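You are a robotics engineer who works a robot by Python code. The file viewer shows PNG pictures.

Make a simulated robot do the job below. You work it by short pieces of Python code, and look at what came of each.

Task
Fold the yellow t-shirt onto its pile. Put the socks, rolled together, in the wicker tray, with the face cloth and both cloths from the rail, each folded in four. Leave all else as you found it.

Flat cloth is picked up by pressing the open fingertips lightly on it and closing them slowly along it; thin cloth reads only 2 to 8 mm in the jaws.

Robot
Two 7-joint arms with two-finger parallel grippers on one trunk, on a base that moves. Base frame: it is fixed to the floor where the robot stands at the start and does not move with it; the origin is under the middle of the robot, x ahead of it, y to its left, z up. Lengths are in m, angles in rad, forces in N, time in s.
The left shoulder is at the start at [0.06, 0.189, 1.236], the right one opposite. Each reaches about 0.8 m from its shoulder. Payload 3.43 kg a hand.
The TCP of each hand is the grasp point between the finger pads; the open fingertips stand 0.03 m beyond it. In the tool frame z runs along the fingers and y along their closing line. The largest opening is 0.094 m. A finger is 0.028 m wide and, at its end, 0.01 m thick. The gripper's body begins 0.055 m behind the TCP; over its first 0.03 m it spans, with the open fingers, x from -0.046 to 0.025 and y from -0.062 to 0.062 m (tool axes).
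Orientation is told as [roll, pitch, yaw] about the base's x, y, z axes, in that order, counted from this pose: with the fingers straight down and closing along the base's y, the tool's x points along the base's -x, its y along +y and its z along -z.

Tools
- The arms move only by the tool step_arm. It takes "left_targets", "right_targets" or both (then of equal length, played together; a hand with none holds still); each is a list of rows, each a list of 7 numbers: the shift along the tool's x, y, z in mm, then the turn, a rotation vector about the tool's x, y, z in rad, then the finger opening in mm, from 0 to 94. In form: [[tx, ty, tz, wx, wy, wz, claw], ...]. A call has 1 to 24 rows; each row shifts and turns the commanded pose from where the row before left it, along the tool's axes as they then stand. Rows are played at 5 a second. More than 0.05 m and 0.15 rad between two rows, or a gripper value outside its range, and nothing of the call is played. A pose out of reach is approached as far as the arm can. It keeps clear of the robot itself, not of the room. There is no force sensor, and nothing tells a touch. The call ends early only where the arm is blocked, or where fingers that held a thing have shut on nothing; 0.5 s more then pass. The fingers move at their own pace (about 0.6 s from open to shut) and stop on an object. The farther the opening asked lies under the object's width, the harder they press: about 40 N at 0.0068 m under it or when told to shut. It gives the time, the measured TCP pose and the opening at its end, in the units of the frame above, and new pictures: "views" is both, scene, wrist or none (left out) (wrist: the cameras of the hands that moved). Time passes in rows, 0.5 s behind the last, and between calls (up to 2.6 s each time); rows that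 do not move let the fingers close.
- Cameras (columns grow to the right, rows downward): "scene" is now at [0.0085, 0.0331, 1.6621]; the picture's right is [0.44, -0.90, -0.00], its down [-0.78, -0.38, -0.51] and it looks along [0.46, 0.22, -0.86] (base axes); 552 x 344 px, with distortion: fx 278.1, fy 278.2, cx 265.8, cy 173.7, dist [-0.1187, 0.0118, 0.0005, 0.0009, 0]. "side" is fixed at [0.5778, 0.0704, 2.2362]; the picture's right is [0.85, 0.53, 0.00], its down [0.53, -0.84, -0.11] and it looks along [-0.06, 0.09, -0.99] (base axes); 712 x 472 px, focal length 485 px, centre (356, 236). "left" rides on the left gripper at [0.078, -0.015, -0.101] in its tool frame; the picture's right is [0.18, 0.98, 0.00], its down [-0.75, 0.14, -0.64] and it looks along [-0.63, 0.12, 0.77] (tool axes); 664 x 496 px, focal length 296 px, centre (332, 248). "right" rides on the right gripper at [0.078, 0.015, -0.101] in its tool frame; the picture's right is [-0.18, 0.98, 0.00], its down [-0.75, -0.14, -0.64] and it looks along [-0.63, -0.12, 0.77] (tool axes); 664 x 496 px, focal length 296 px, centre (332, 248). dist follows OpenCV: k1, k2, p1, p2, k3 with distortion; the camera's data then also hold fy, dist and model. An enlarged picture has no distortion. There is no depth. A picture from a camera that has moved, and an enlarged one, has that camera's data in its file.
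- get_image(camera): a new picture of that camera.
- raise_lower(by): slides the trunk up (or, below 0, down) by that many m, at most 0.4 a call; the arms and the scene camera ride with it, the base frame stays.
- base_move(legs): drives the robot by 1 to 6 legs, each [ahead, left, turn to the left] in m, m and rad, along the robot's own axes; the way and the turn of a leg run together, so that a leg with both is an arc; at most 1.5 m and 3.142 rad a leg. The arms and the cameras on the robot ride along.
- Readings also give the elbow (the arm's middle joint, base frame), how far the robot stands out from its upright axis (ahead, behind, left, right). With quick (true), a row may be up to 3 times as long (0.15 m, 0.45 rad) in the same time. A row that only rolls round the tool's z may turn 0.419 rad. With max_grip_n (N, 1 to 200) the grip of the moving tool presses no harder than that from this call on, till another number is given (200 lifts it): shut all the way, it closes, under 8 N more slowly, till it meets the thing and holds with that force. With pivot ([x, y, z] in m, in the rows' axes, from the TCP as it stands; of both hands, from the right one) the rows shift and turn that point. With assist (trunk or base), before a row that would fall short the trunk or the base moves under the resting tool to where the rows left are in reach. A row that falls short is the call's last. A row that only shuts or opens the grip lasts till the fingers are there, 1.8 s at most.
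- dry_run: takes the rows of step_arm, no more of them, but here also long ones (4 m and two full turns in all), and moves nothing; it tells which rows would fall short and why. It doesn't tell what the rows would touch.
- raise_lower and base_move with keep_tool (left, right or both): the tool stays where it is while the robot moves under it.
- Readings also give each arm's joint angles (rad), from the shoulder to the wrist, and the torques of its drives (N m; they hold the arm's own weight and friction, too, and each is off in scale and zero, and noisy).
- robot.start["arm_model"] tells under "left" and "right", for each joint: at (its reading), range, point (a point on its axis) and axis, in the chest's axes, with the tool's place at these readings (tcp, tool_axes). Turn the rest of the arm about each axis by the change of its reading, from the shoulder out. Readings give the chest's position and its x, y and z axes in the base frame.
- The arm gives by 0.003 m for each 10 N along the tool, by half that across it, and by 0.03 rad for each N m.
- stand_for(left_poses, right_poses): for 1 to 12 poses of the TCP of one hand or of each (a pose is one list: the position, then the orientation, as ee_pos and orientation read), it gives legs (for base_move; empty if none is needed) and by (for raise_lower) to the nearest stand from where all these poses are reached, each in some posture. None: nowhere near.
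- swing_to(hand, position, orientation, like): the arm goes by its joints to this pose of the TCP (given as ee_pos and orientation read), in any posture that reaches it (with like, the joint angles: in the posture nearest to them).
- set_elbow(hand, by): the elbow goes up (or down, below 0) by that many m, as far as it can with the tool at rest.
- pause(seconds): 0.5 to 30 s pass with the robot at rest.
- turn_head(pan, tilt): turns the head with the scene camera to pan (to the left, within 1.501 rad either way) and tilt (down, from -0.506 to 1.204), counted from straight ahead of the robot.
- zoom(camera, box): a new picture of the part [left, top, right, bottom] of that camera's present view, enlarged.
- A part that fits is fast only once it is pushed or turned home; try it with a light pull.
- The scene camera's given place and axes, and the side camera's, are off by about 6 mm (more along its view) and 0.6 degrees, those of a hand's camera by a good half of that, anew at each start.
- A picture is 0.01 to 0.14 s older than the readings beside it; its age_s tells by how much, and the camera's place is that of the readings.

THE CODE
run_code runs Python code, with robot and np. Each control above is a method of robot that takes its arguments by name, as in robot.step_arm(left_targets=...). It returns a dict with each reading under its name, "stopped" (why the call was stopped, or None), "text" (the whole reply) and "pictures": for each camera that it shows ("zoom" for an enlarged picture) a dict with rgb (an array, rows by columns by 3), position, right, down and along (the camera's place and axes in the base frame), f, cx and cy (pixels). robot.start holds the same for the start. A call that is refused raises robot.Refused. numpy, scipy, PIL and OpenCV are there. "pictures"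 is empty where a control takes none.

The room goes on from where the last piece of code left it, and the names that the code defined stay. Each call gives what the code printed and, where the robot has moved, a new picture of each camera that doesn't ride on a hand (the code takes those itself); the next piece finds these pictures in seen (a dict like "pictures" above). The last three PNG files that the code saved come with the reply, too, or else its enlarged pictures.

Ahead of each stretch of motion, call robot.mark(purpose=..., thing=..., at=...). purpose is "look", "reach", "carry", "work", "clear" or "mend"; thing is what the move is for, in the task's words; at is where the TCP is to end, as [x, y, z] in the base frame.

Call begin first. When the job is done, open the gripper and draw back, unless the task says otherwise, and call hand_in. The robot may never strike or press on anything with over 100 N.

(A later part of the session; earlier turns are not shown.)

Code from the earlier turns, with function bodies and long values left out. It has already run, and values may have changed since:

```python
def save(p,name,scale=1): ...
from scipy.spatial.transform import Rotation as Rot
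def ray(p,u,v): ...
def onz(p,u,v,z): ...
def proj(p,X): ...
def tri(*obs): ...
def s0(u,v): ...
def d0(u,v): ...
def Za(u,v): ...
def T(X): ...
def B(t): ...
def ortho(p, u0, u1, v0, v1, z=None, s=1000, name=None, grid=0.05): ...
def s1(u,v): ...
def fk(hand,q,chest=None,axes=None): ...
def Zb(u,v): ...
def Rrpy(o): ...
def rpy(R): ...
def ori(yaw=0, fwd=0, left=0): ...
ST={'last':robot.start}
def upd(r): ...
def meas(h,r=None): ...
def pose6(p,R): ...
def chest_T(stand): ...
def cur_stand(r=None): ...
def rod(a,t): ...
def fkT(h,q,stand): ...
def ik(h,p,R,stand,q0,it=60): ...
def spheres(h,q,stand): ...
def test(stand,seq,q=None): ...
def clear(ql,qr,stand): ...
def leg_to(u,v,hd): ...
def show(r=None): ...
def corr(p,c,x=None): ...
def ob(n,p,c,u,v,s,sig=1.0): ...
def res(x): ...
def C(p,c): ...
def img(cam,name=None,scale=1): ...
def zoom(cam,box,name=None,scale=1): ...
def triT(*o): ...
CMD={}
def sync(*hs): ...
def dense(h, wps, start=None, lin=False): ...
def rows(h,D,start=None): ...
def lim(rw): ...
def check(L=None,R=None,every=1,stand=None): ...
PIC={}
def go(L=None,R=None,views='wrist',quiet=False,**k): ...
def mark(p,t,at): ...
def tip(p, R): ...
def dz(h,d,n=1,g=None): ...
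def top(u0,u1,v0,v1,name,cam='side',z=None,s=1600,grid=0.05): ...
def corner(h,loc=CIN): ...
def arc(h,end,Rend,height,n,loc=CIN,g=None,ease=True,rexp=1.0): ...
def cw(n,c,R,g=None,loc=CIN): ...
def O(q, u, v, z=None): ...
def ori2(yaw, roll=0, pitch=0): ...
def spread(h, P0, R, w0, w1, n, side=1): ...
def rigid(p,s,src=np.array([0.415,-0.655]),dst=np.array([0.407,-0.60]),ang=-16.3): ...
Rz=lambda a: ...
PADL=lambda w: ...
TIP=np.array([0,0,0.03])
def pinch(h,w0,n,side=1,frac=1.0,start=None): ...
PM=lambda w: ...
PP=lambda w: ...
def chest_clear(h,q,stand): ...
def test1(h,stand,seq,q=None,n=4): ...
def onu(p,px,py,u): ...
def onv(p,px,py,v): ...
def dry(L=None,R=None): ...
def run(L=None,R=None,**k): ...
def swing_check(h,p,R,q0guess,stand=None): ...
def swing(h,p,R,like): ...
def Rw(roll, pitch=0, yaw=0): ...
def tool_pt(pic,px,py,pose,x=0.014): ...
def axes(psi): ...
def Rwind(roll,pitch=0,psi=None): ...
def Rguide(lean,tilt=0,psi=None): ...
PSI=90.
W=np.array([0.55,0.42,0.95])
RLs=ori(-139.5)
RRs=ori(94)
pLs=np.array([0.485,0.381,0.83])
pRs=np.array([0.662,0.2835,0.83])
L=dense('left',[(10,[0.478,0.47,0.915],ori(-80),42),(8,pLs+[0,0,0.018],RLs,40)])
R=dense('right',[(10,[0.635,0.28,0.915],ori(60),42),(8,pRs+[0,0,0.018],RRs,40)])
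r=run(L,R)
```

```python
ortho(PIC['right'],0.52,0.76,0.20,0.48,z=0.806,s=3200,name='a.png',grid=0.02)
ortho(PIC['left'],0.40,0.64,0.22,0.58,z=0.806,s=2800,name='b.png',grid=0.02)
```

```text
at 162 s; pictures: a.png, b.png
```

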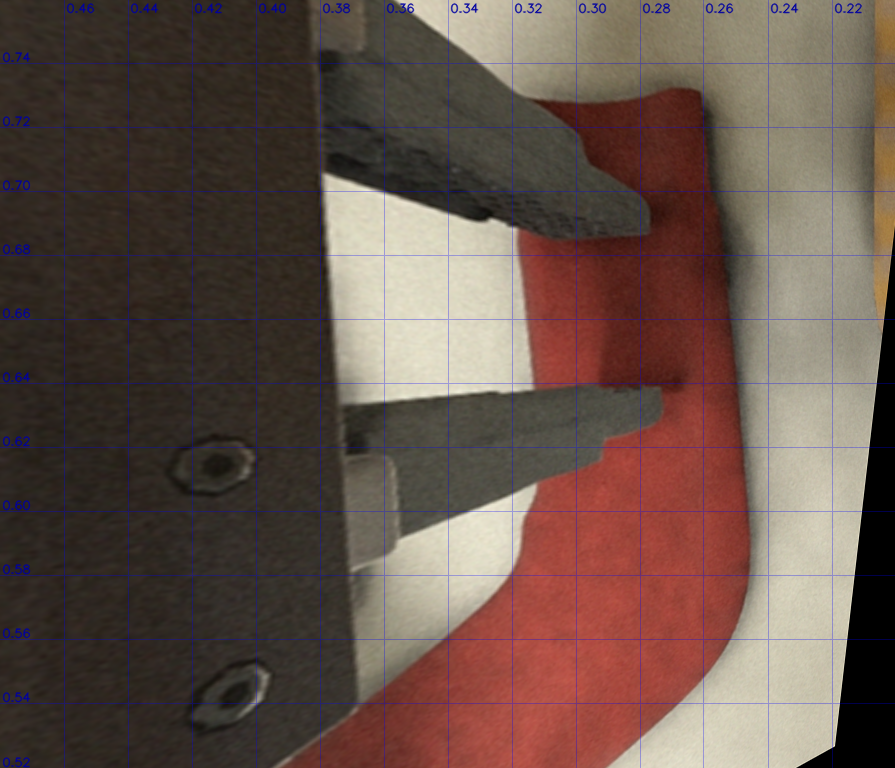

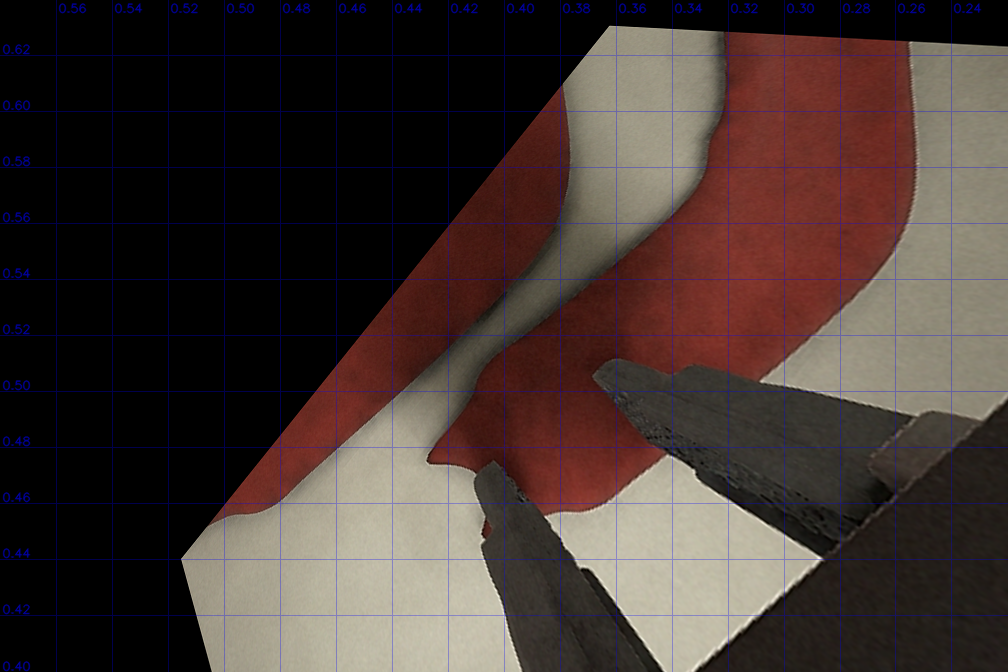

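```python
PA=np.array([(0.474,0.419),(0.448,0.400),(0.722,0.317),(0.727,0.260)]); PB=np.array([(0.470,0.536),(0.445,0.515),(0.724,0.452),(0.732,0.395)])
ca,cb=PA.mean(0),PB.mean(0); H=(PA-ca).T@(PB-cb); angAB=np.arctan2(H[0,1]-H[1,0],H[0,0]+H[1,1]); print(np.degrees(angAB))
RAB=Rot.from_euler('z',angAB).as_matrix()
def AB(p): return RAB@(np.array(p)-np.r_[ca,0])+np.r_[cb,0]
pLs=np.array([0.486,0.388,0.8305]); pRs=np.array([0.665,0.286,0.8305])
mark('reach','socks',pLs)
L=dense('left',[(2,pLs+[0,0,0.005],RLs,40),(2,pLs,RLs,40)]); R=dense('right',[(2,pRs+[0,0,0.005],RRs,42),(2,pRs,RRs,42)])
r=run(L,R)
save(PIC['left'],'b.png',1.2); save(PIC['right'],'c.png',1.2)
```

```text
3.983806764774968
left 4 (8.8, 0.0); right 4 (7.9, 0.0); every row is in reach
model: err 0.0001 {'arms': (0.022, 0), 'rail': (0.118, 0), 'wall': (0.129, 1), 'frame': (1.121, 0)} [-0.51  0.96  0.58  1.47  0.01  0.13 -1.95] [-0.2   1.48 -0.04  1.1  -0.    0.61 -1.43]
left at [0.4857 0.3875 0.831 ] err mm [-0.3 -0.5  0.5] rot [0.003 0.003 0.001] grip 0.0397 q [-0.51, 0.951, 0.581, 1.478, -0.023, 0.133, -1.909] tau [-0.04, -14.07, -6.08, -1.08, -0.01, -0.06, 0.04]
right at [0.6639 0.2857 0.8317] err mm [-1.1 -0.3  1.2] rot [-0.002  0.004 -0.   ] grip 0.0419 q [-0.202, 1.466, -0.037, 1.112, -0.002, 0.602, -1.429] tau [-0.4, -15.49, -8.01, -3.17, -0.04, -0.09, 0.04]
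t 162.8 chest z 1.2367
at 163 s; pictures: scene, side, b.png, c.png
```

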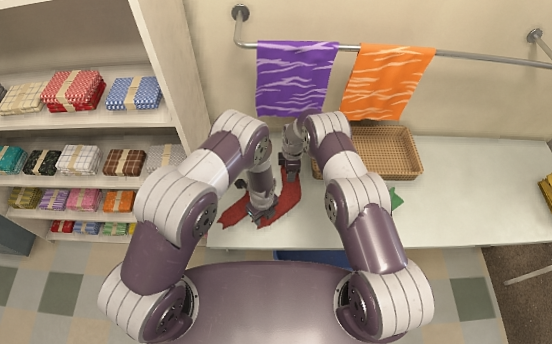

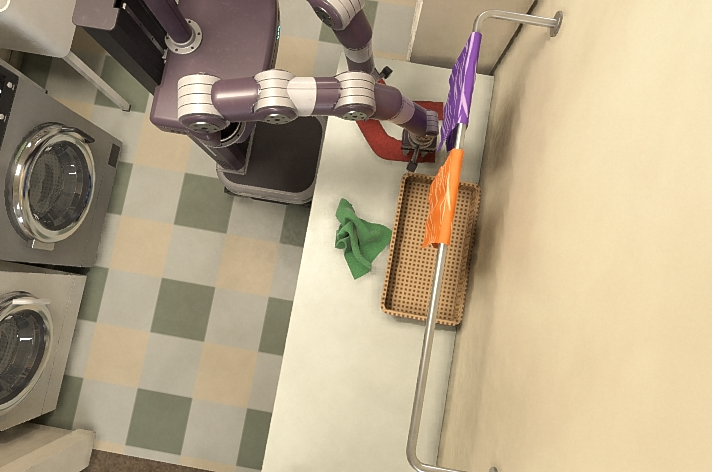

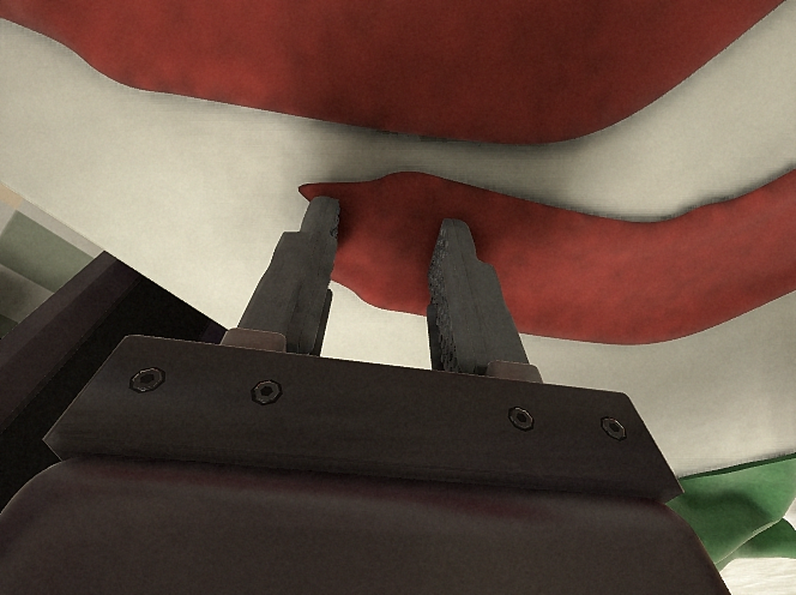

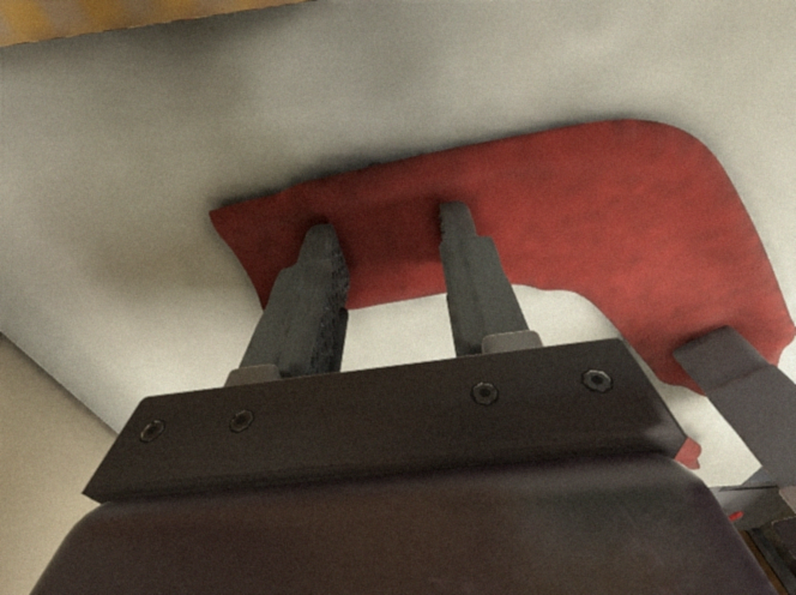

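```python
L=dz('left',-0.002); R=dz('right',-0.0015)
L+=pinch('left',40,6,side=1,start=L[-1][:2]); R+=pinch('right',42,6,side=1,start=R[-1][:2])
ok=dry(L,R)
st=cur_stand(); ql,_=ik('left',L[-1][0],L[-1][1],st,ST['last']['left_joint angles']); qr,_=ik('right',R[-1][0],R[-1][1],st,ST['last']['right_joint angles'])
a=spheres('left',ql,st); b=spheres('right',qr,st); d=np.linalg.norm(a[:,None,:3]-b[None,:,:3],axis=2)-a[:,None,3]-b[None,:,3]
i,j=np.unravel_index(d.argmin(),d.shape); print(d.min(),i,j,a[i].round(3),b[j].round(3))
if ok and d.min()>0:
    r=go(L,R,max_grip_n=15)
    save(PIC['left'],'b.png',1.2); save(PIC['right'],'c.png',1.2)
```

```text
left 8 (3.3, 0.0); right 8 (3.5, 0.0); every row is in reach
model: err 0.0001 {'arms': (0.015, 6), 'rail': (0.124, 1), 'wall': (0.129, 0), 'frame': (1.121, 3)} [-0.52  1.    0.55  1.42  0.01  0.18 -1.93] [-0.21  1.42  0.    1.2  -0.    0.52 -1.43]
0.015326096725851987 12 9 [0.469 0.39  1.214 0.05 ] [0.48  0.269 1.252 0.062]
left at [0.4982 0.3737 0.8308] err mm [ 0.2 -0.2  2.3] rot [-0.002 -0.001 -0.002] grip 0.0128 q [-0.524, 0.984, 0.548, 1.424, 0.002, 0.182, -1.923] tau [0.01, -13.16, -6.41, -1.53, 0.08, -0.05, 0.0]
right at [0.6451 0.284  0.8312] err mm [-0.5 -0.6  2.2] rot [ 0.002 -0.005  0.005] grip 0.0158 q [-0.206, 1.396, 0.01, 1.222, 0.002, 0.506, -1.435] tau [0.03, -13.2, -6.69, -2.2, -0.01, 0.11, 0.0]
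t 164.8 chest z 1.2365
at 165 s; pictures: scene, side, b.png, c.png
```

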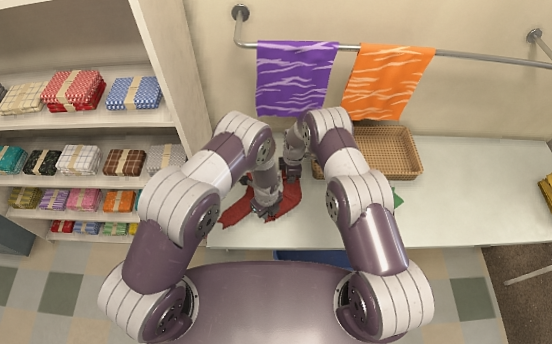

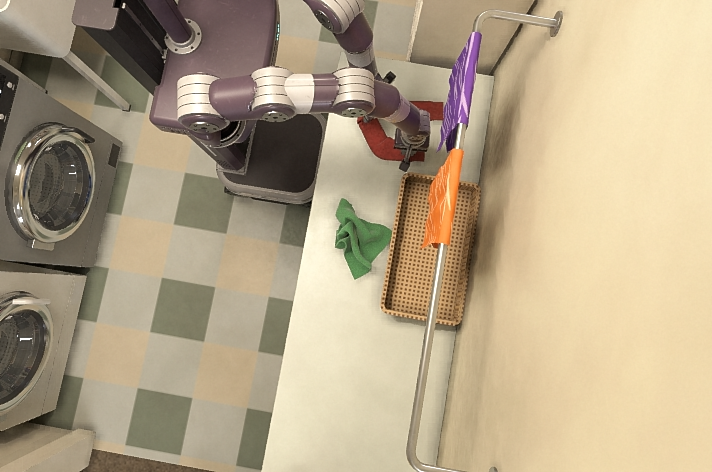

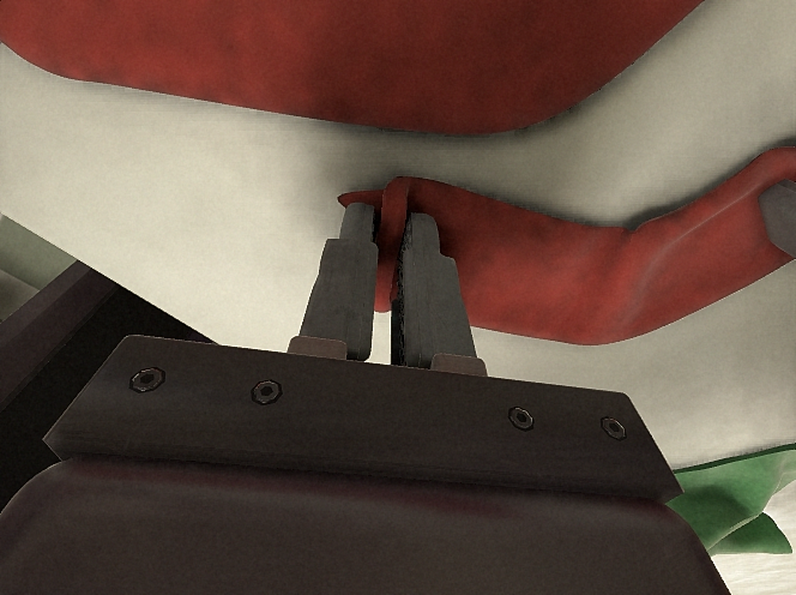

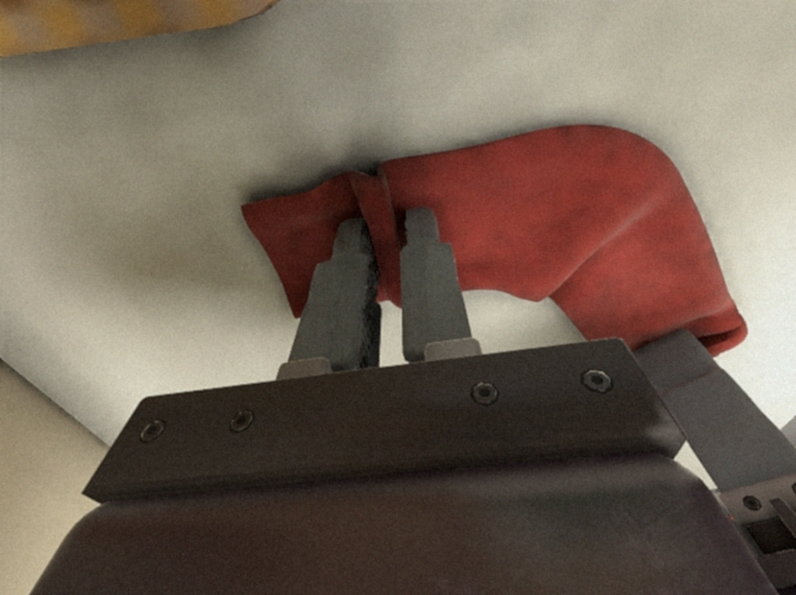

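```python
pl0=CMD['left'][0]-RLs[:,1]*0.006; pr0=CMD['right'][0]-RRs[:,1]*0.007
offL=np.array([0.001,0.007,0]); offR=np.array([0.004,0.001,0])
pl1=AB(pl0-offL)+offL; pr1=AB(pr0-offR)+offR; pl1[2]=pr1[2]=0.840
RL1=RAB@RLs; RR1=RAB@RRs
lean=Rot.from_rotvec([0,-np.radians(7),0]).as_matrix()
print(pl1,pr1)
mark('carry','socks',pl1)
up=np.array([0,0,1.])
L=dense('left',[(3,pl0+0.036*up+[0,0.005,0],RLs,0),(5,pl1+0.027*up-[0,0.01,0],RL1,0),(3,pl1,RL1,0)])
R=dense('right',[(3,pr0+0.036*up+[0,0.005,0],lean@RRs,0),(5,pr1+0.027*up-[0,0.01,0],lean@RR1,0),(3,pr1,RR1,0)])
r=run(L,R)
save(PIC['left'],'b.png',1.2); save(PIC['right'],'c.png',1.2)
q=top(0.38,0.80,0.28,0.60,'a.png',s=2000)
```

```text
[0.4928 0.497  0.84  ] [0.6569 0.4147 0.84  ]
left 11 (28.1, 0.014); right 11 (31.8, 0.041); every row is in reach
model: err 0.0001 {'arms': (0.017, 0), 'rail': (0.116, 1), 'wall': (0.138, 10), 'frame': (1.122, 0)} [-0.2   0.87  0.64  1.58  0.02  0.05 -2.19] [-0.44  1.61 -0.12  0.85 -0.    0.8  -1.26]
left at [0.4925 0.4975 0.8403] err mm [-0.3  0.5  0.3] rot [0.001 0.001 0.002] grip 0.0035 q [-0.202, 0.867, 0.639, 1.595, -0.075, 0.04, -2.093] tau [0.03, -13.82, -6.82, -1.11, 0.08, 0.01, -0.01]
right at [0.6561 0.4148 0.8397] err mm [-0.8  0.1 -0.3] rot [ 0.002 -0.003  0.001] grip 0.0036 q [-0.442, 1.576, -0.093, 0.881, 0.0, 0.77, -1.264] tau [0.17, -17.22, -8.74, -3.48, -0.07, -0.08, -0.02]
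t 168.2 chest z 1.2365
at 168 s; pictures: scene, side, b.png, c.png, a.png
```

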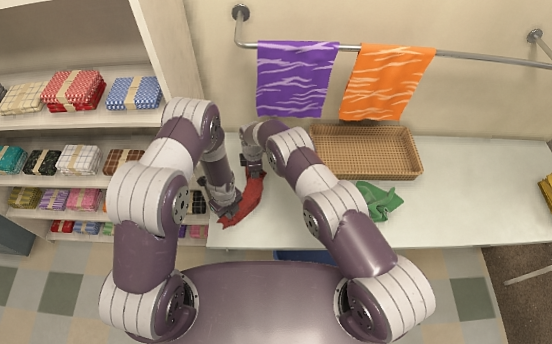

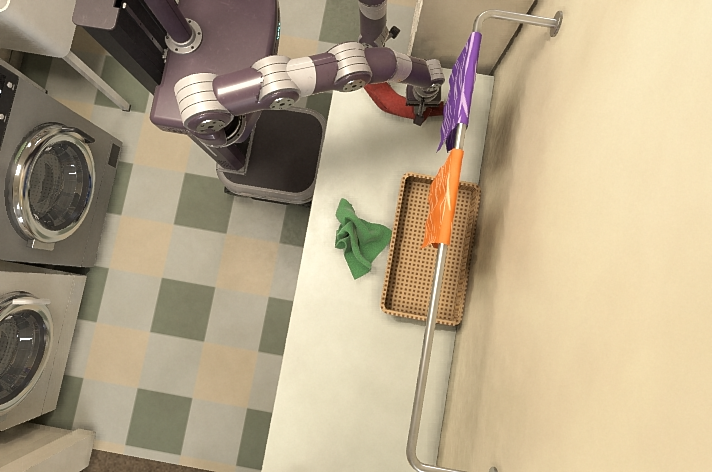

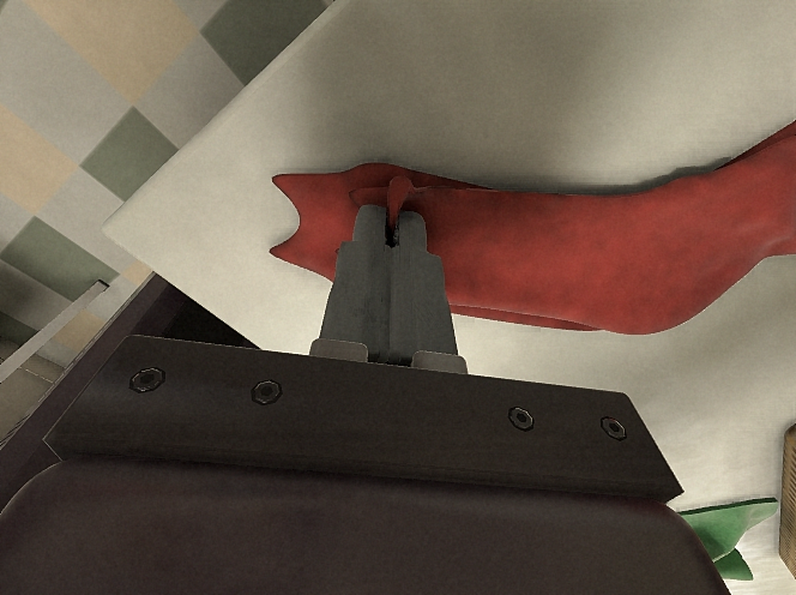

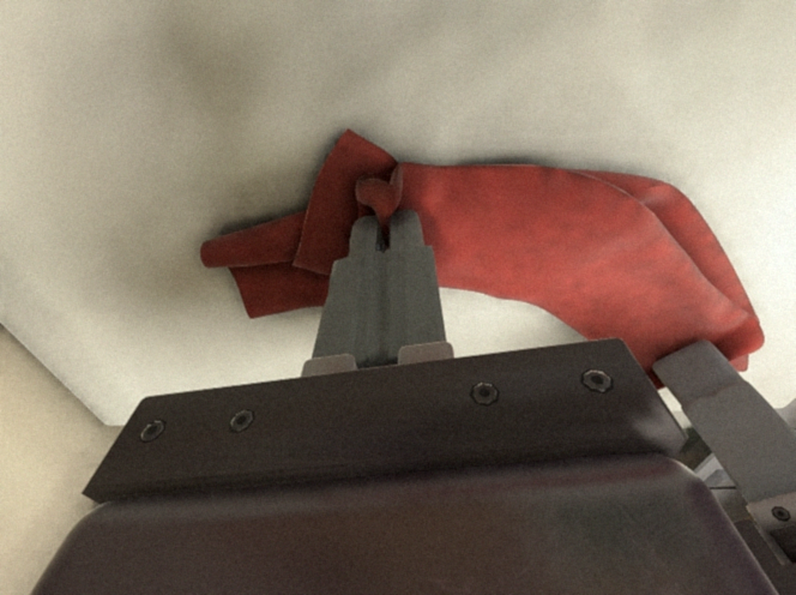

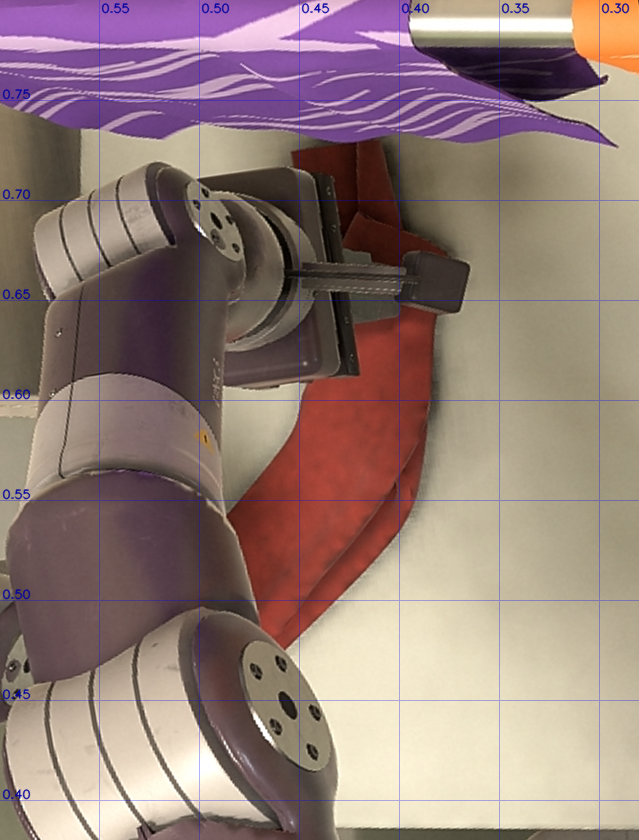

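```python
zoom('right',[140,80,400,290],'a.png',1.4)
zoom('right',[400,110,660,340],'b.png',1.4)
zoom('left',[210,110,450,300],'c.png',1.4)
```

```text
at 168 s; pictures: a.png, b.png, c.png
```

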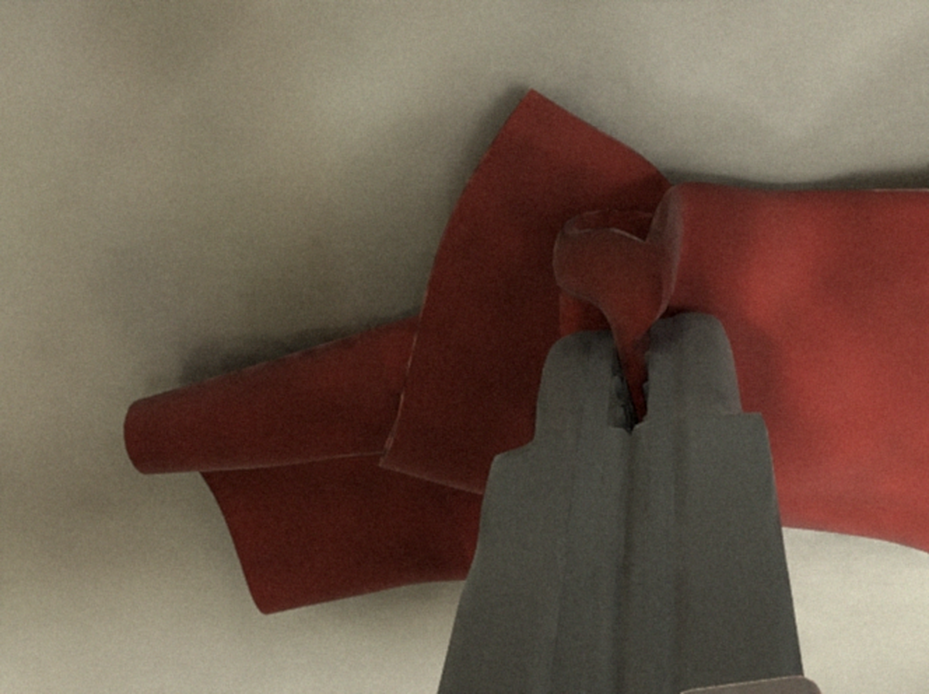

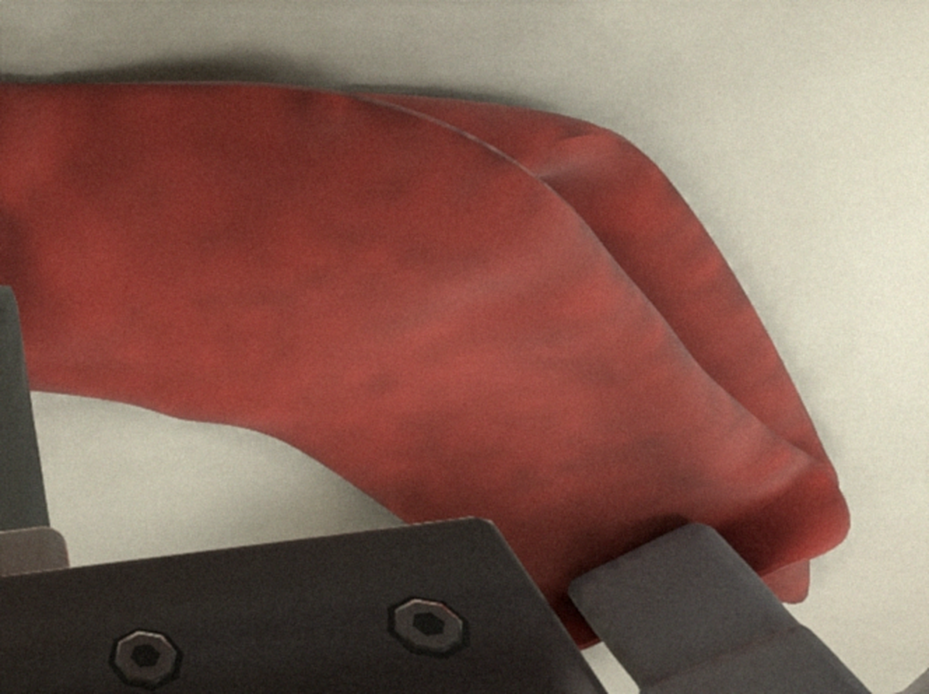

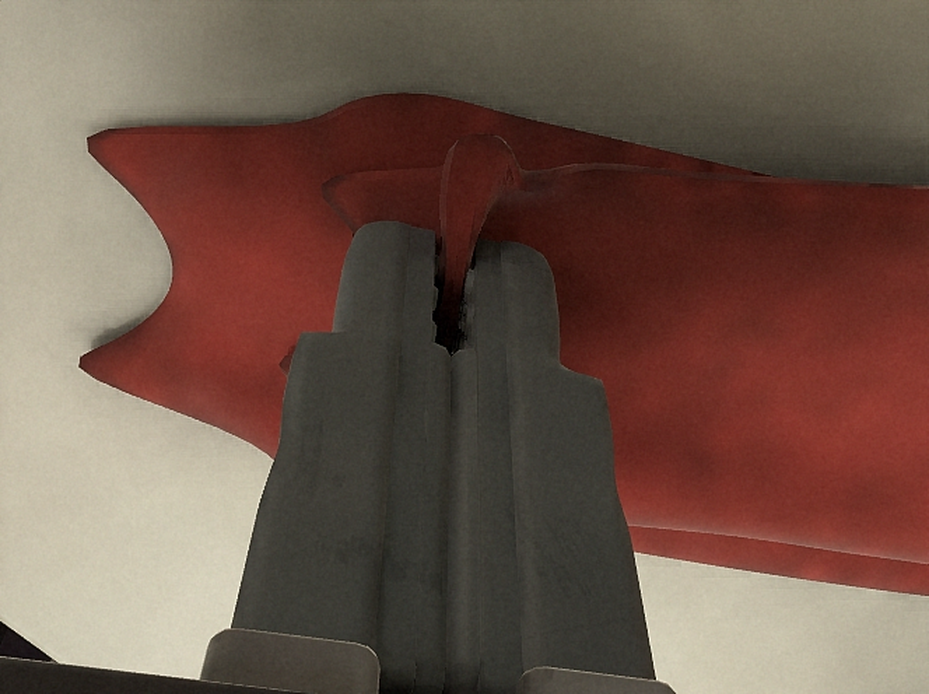

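```python
mark('work','socks',CMD['left'][0]-[0,0,0.008])
Pl=CMD['left'][0]+RL1@[0,0.002,0.03]; Pl[2]=0.8022
Pr=CMD['right'][0]+RR1@[0,0.002,0.03]; Pr[2]=0.8032
L=[(Pl-RL1@[0,0.002,0.03],RL1,0.)]+spread('left',Pl,RL1,4,42,5,side=1)
R=[(Pr-RR1@[0,0.002,0.03],RR1,0.)]+spread('right',Pr,RR1,4,42,5,side=1)
r=run(L,R)
save(PIC['left'],'b.png',1.2); save(PIC['right'],'c.png',1.2)
```

```text
left 6 (7.8, 0.0); right 6 (6.8, 0.0); every row is in reach
model: err 0.0019 {'arms': (0.045, 0), 'rail': (0.155, 0), 'wall': (0.121, 5), 'frame': (1.157, 0)} [-0.17  0.84  0.73  1.56  0.03  0.01 -2.24] [-0.43  1.78 -0.21  0.65 -0.    0.93 -1.27]
left at [0.4787 0.5111 0.8332] err mm [-0.8  0.6  1. ] rot [-0.001 -0.004  0.002] grip 0.042 q [-0.164, 0.826, 0.74, 1.574, -0.075, -0.003, -2.129] tau [0.49, -11.54, -5.25, -0.01, 0.05, 0.31, -0.05]
right at [0.6757 0.417  0.8343] err mm [-0.  -0.3  1.1] rot [-0.001  0.005  0.003] grip 0.0416 q [-0.429, 1.754, -0.171, 0.609, 0.002, 0.951, -1.279] tau [0.72, -15.84, -8.86, -4.03, -0.29, -0.36, -0.03]
t 170.1 chest z 1.2351
at 170 s; pictures: scene, side, b.png, c.png
```

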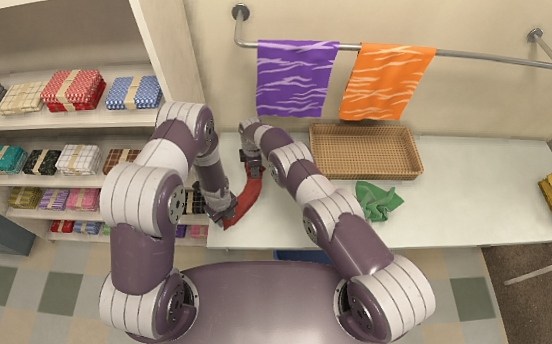

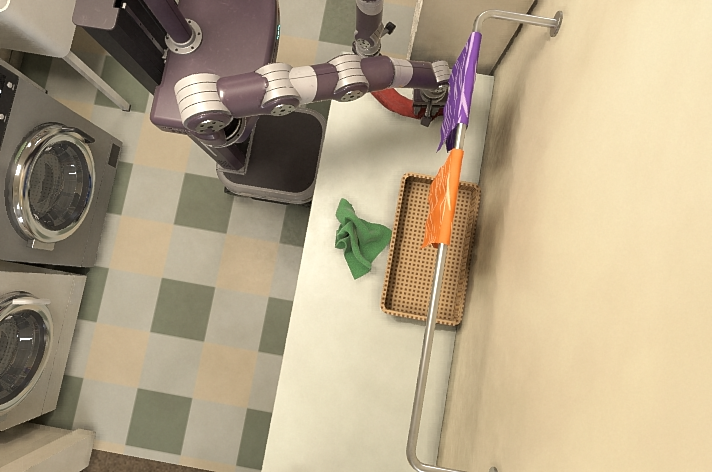

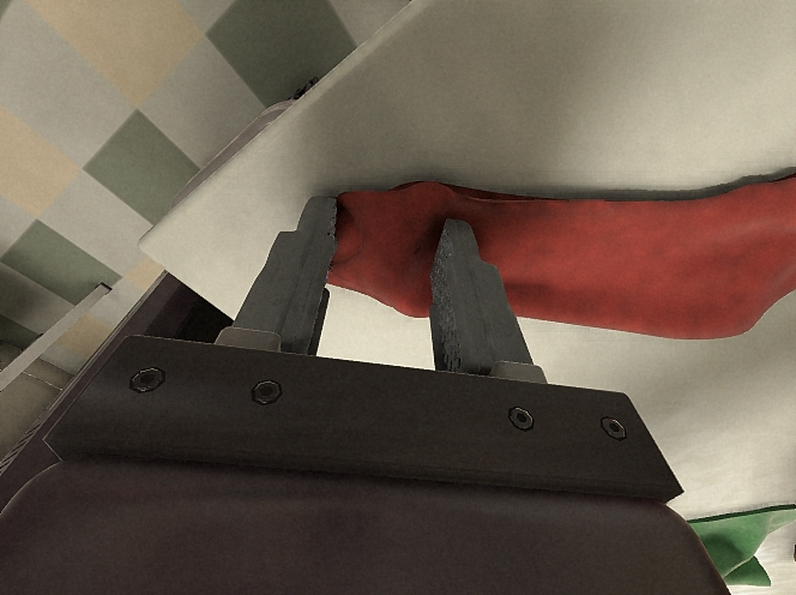

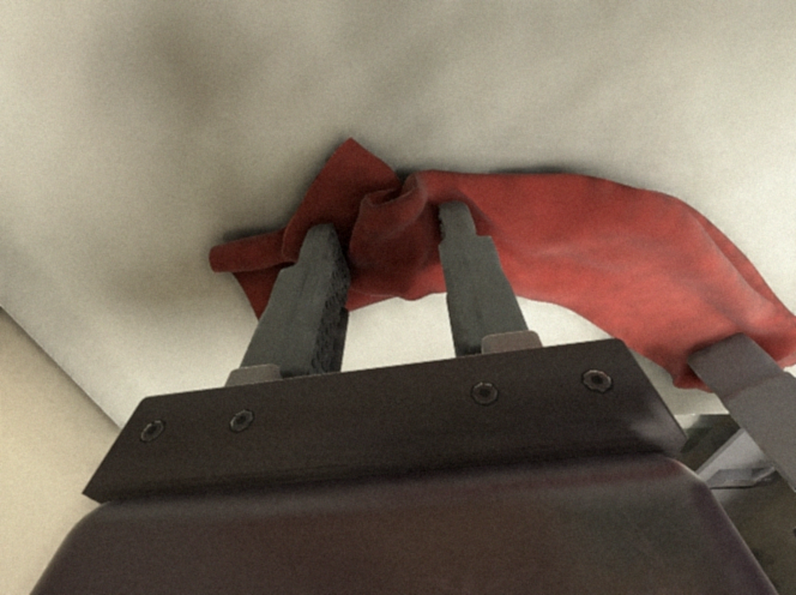

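```python
z=zoom('left',[210,110,450,300],'a.png',1.4)
ortho(PIC['left'],0.42,0.60,0.40,0.58,z=0.804,s=4000,name='b.png',grid=0.02)
zoom('right',[140,80,420,290],'c.png',1.4)
```

```text
at 170 s; pictures: a.png, b.png, c.png
```

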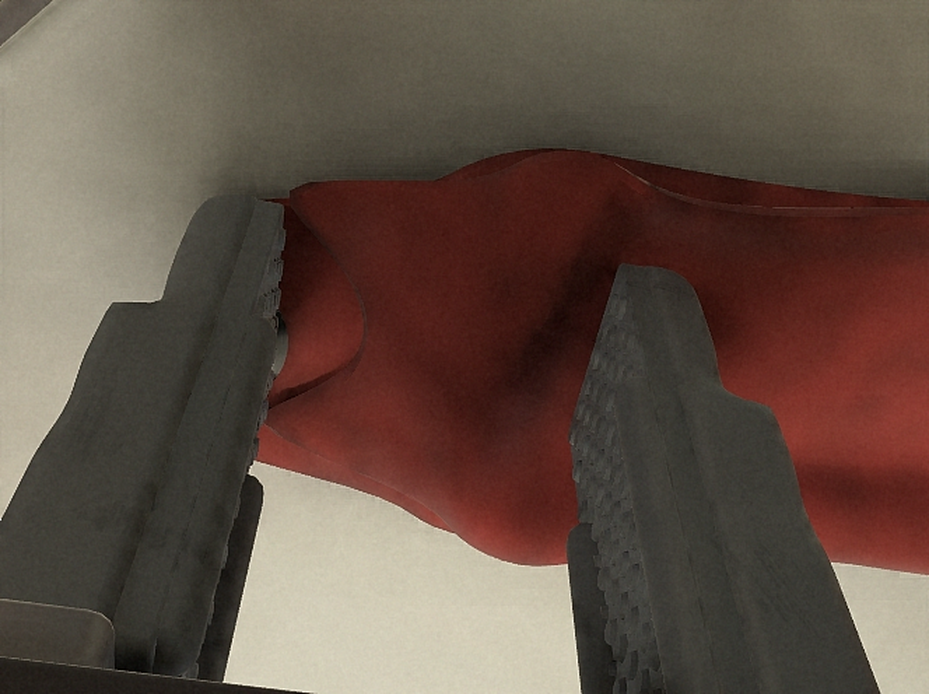

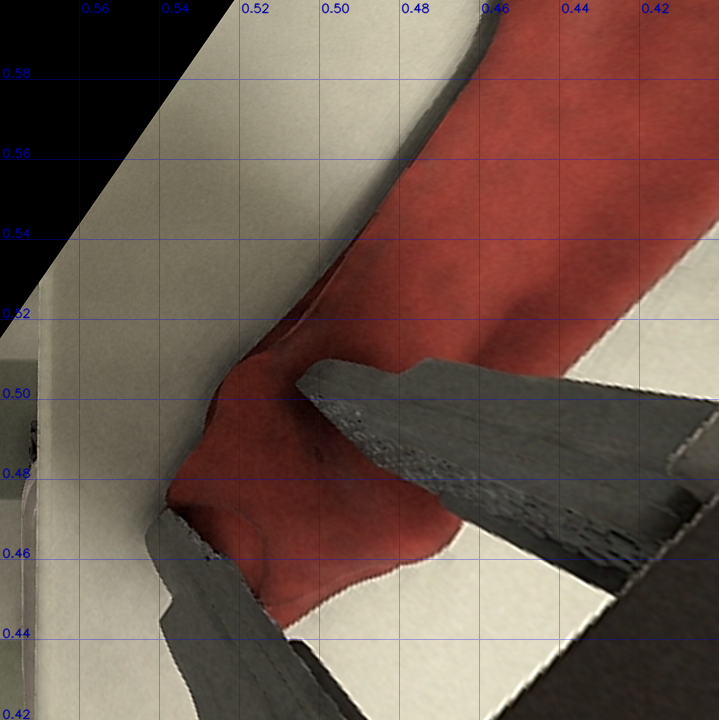

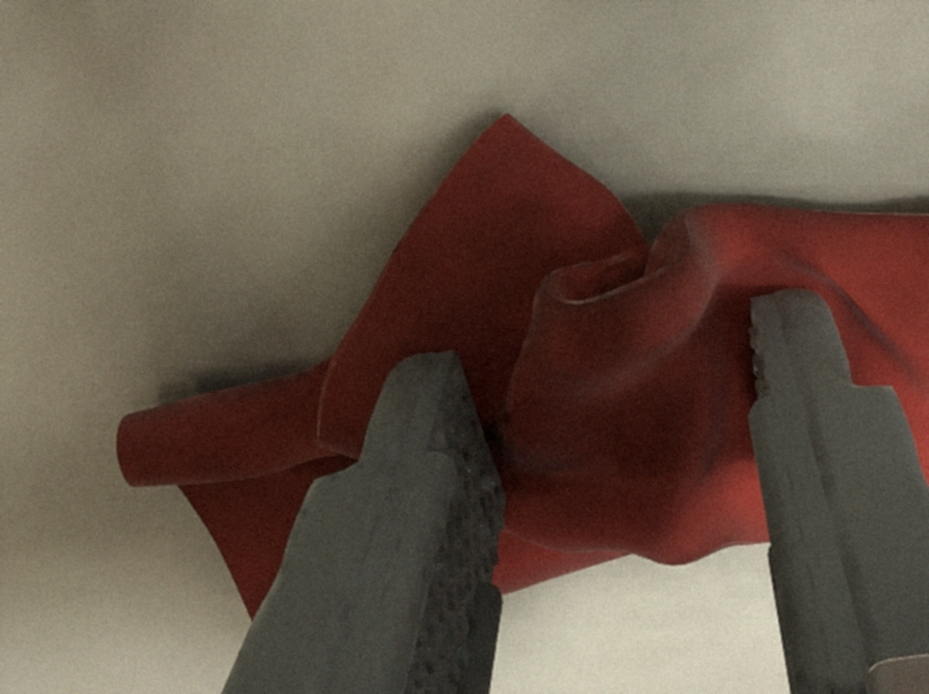

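```python
p0=CMD['left'][0].copy(); p1=p0+RL1[:,1]*0.014; p1[2]=0.8298
mark('reach','socks',p1)
L=dense('left',[(1,p0+[0,0,0.011],RL1,42),(1,p1+[0,0,0.012],RL1,42),(2,p1,RL1,42)],lin=True)
L+=pinch('left',42,7,side=1,frac=0.8,start=L[-1][:2]); L+=[L[-1]]*2
pr=CMD['right'][0]
R=dense('right',[(3,pr+[-0.012,-0.005,0.04],ori(94,10,0),46),(len(L)-3,[0.575,0.29,0.95],ori(45,35,10),70)])
r=run(L,R)
save(PIC['left'],'b.png',1.2); save(PIC['right'],'c.png',1.2)
q=top(0.38,0.80,0.28,0.60,'a.png',s=2000)
```

```text
left 14 (14.1, 0.0); right 14 (21.2, 0.089); every row is in reach
model: err 0.0006 {'arms': (0.025, 3), 'rail': (0.137, 3), 'wall': (0.126, 0), 'frame': (1.126, 13)} [-0.22  0.94  0.58  1.57  0.02  0.05 -2.18] [-0.25  0.01  1.63  1.11 -0.06 -0.23 -0.47]
left at [0.501  0.489  0.8327] err mm [ 0.8 -0.4  2.9] rot [-0.003 -0.003 -0.   ] grip 0.0041 q [-0.216, 0.894, 0.654, 1.52, 0.023, 0.07, -2.18] tau [0.61, -11.15, -5.06, -0.87, 0.07, 0.06, -0.03]
right at [0.574  0.2889 0.9498] err mm [-1.  -1.1 -0.2] rot [ 0.001  0.001 -0.   ] grip 0.0686 q [-0.248, -0.017, 1.665, 1.08, -0.065, -0.223, -0.464] tau [-0.73, -8.04, -8.44, -3.43, 0.07, -0.6, -0.02]
t 174.1 chest z 1.2374
at 174 s; pictures: scene, side, b.png, c.png, a.png
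```

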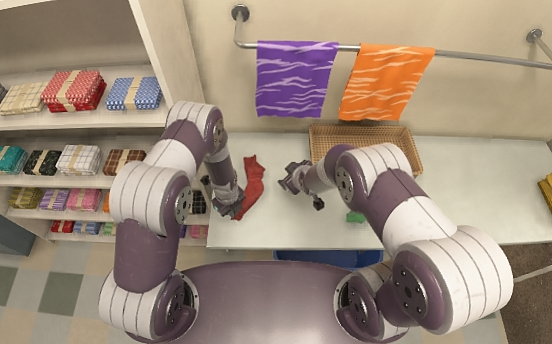

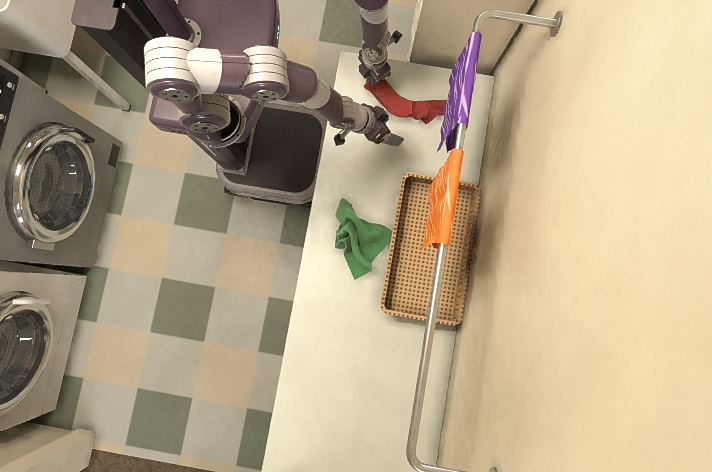

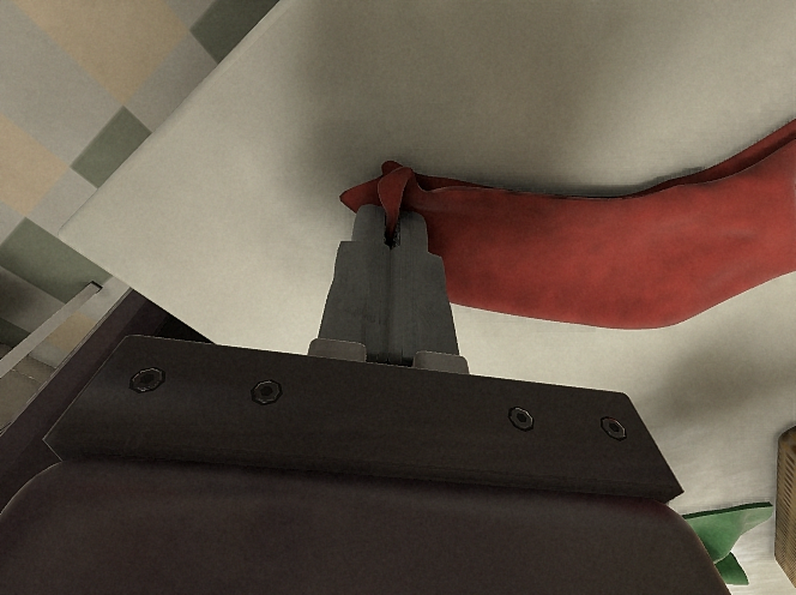

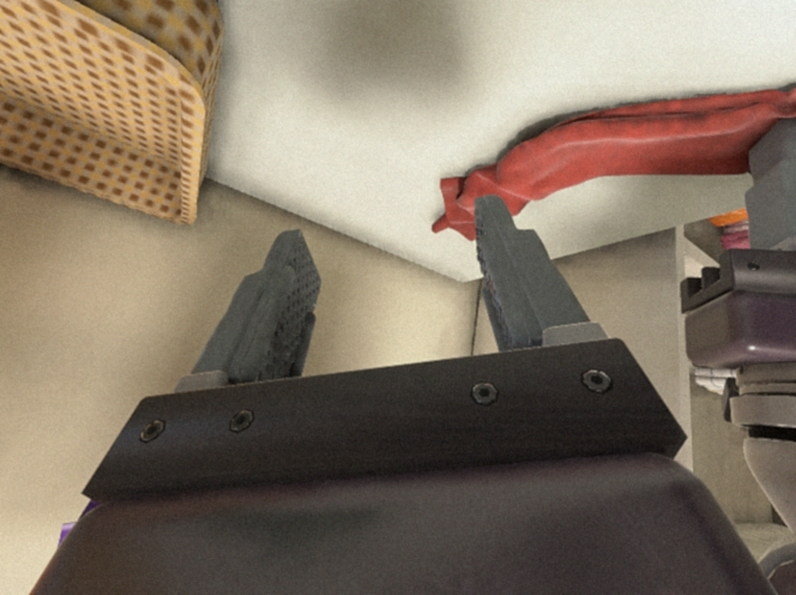

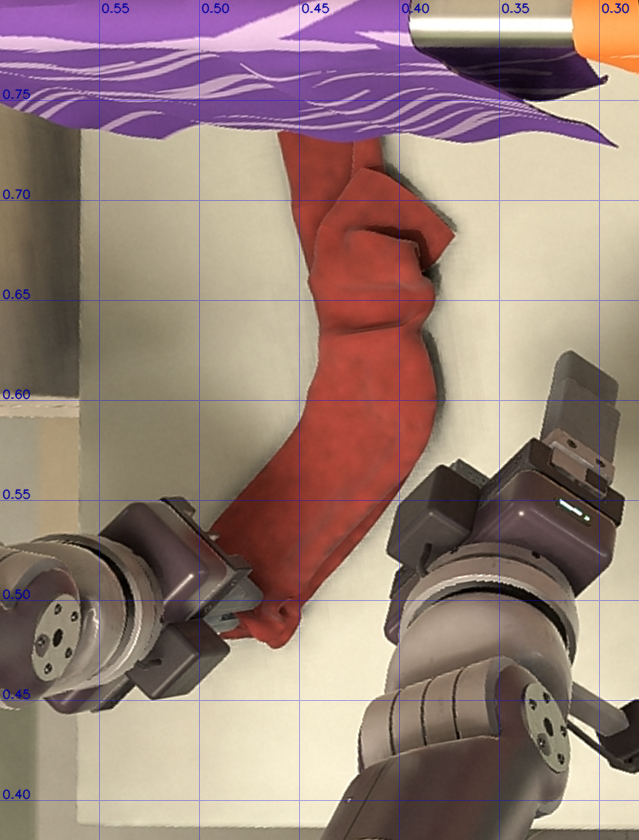

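```python
mark('carry','socks',[0.55,0.43,1.20])
L=dense('left',[(2,CMD['left'][0]+[0.002,-0.002,0.025],ori(-133),0),(4,[0.522,0.47,0.935],ori(-116,5,0),0)])
r=run(L,None)
img('right','c.png',1.4); save(PIC['left'],'b.png',1.2)
```

```text
left 6 (25.6, 0.077); every row is in reach
model: err 0.0002 {'arms': (0.068, 5), 'rail': (0.173, 1), 'wall': (0.266, 0), 'frame': (1.126, 0)} [-0.27  0.58  0.64  1.68 -0.13  0.16 -1.63] [-0.25 -0.02  1.66  1.08 -0.06 -0.22 -0.46]
left at [0.5216 0.4698 0.936 ] err mm [-0.4 -0.2  1. ] rot [0.007 0.001 0.001] grip 0.0038 q [-0.276, 0.55, 0.689, 1.651, -0.173, 0.171, -1.587] tau [0.39, -12.9, -8.15, -2.19, 0.08, -0.25, 0.03]
t 175.8 chest z 1.2396
at 176 s; pictures: scene, side, c.png, b.png
```

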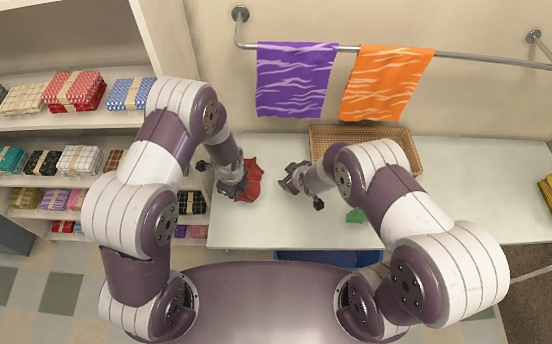

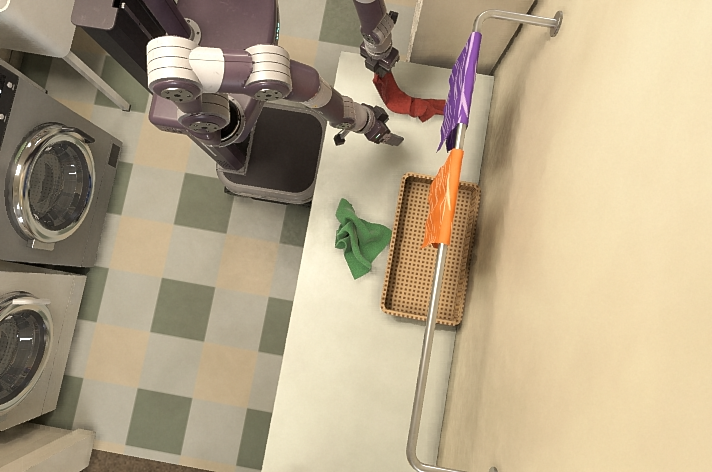

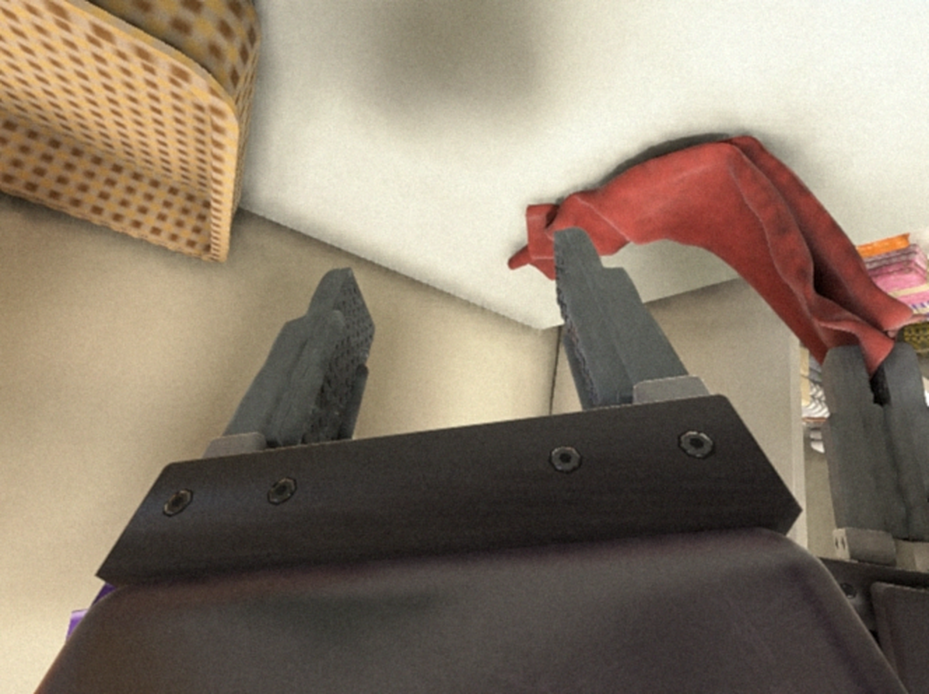

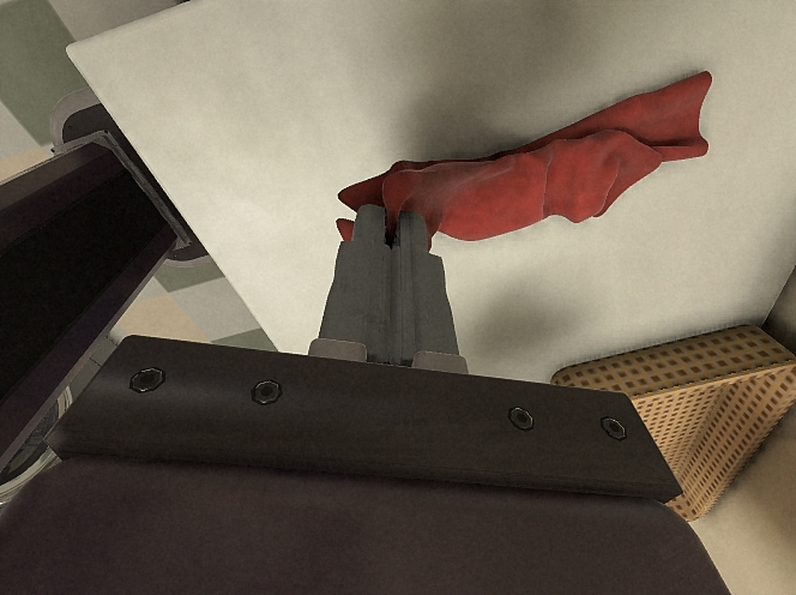

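```python
Rg=Rguide(30,14)
L=dense('left',[(5,[0.535,0.45,1.06],Rguide(14,7)@Rot.from_euler('z',10,degrees=True).as_matrix(),0),cw(6,[0.55,0.43,1.18],Rg,0,TIP)])
print(Rot.from_matrix(CMD['left'][1].T@L[4][1]).as_rotvec())
r=run(L,None)
img('right','c.png',1.4); save(PIC['left'],'b.png',1.2)
```

```text
[-0.1874 -0.0677 -0.2687]
left 11 (26.0, 0.067); every row is in reach
model: err 0.0001 {'arms': (0.072, 0), 'rail': (0.133, 9), 'wall': (0.266, 0), 'frame': (1.126, 0)} [-0.27 -0.17  0.48  2.01  0.41  0.28 -1.73] [-0.25  0.02  1.62  1.12 -0.06 -0.25 -0.47]
left at [0.5344 0.4369 1.2054] err mm [-1.  -0.4  0.2] rot [0.    0.003 0.001] grip 0.0038 q [-0.279, -0.187, 0.501, 2.0, 0.375, 0.283, -1.695] tau [0.33, -6.61, -7.57, -4.84, 0.21, -0.61, 0.01]
t 178.7 chest z 1.2396
at 179 s; pictures: scene, side, c.png, b.png
```

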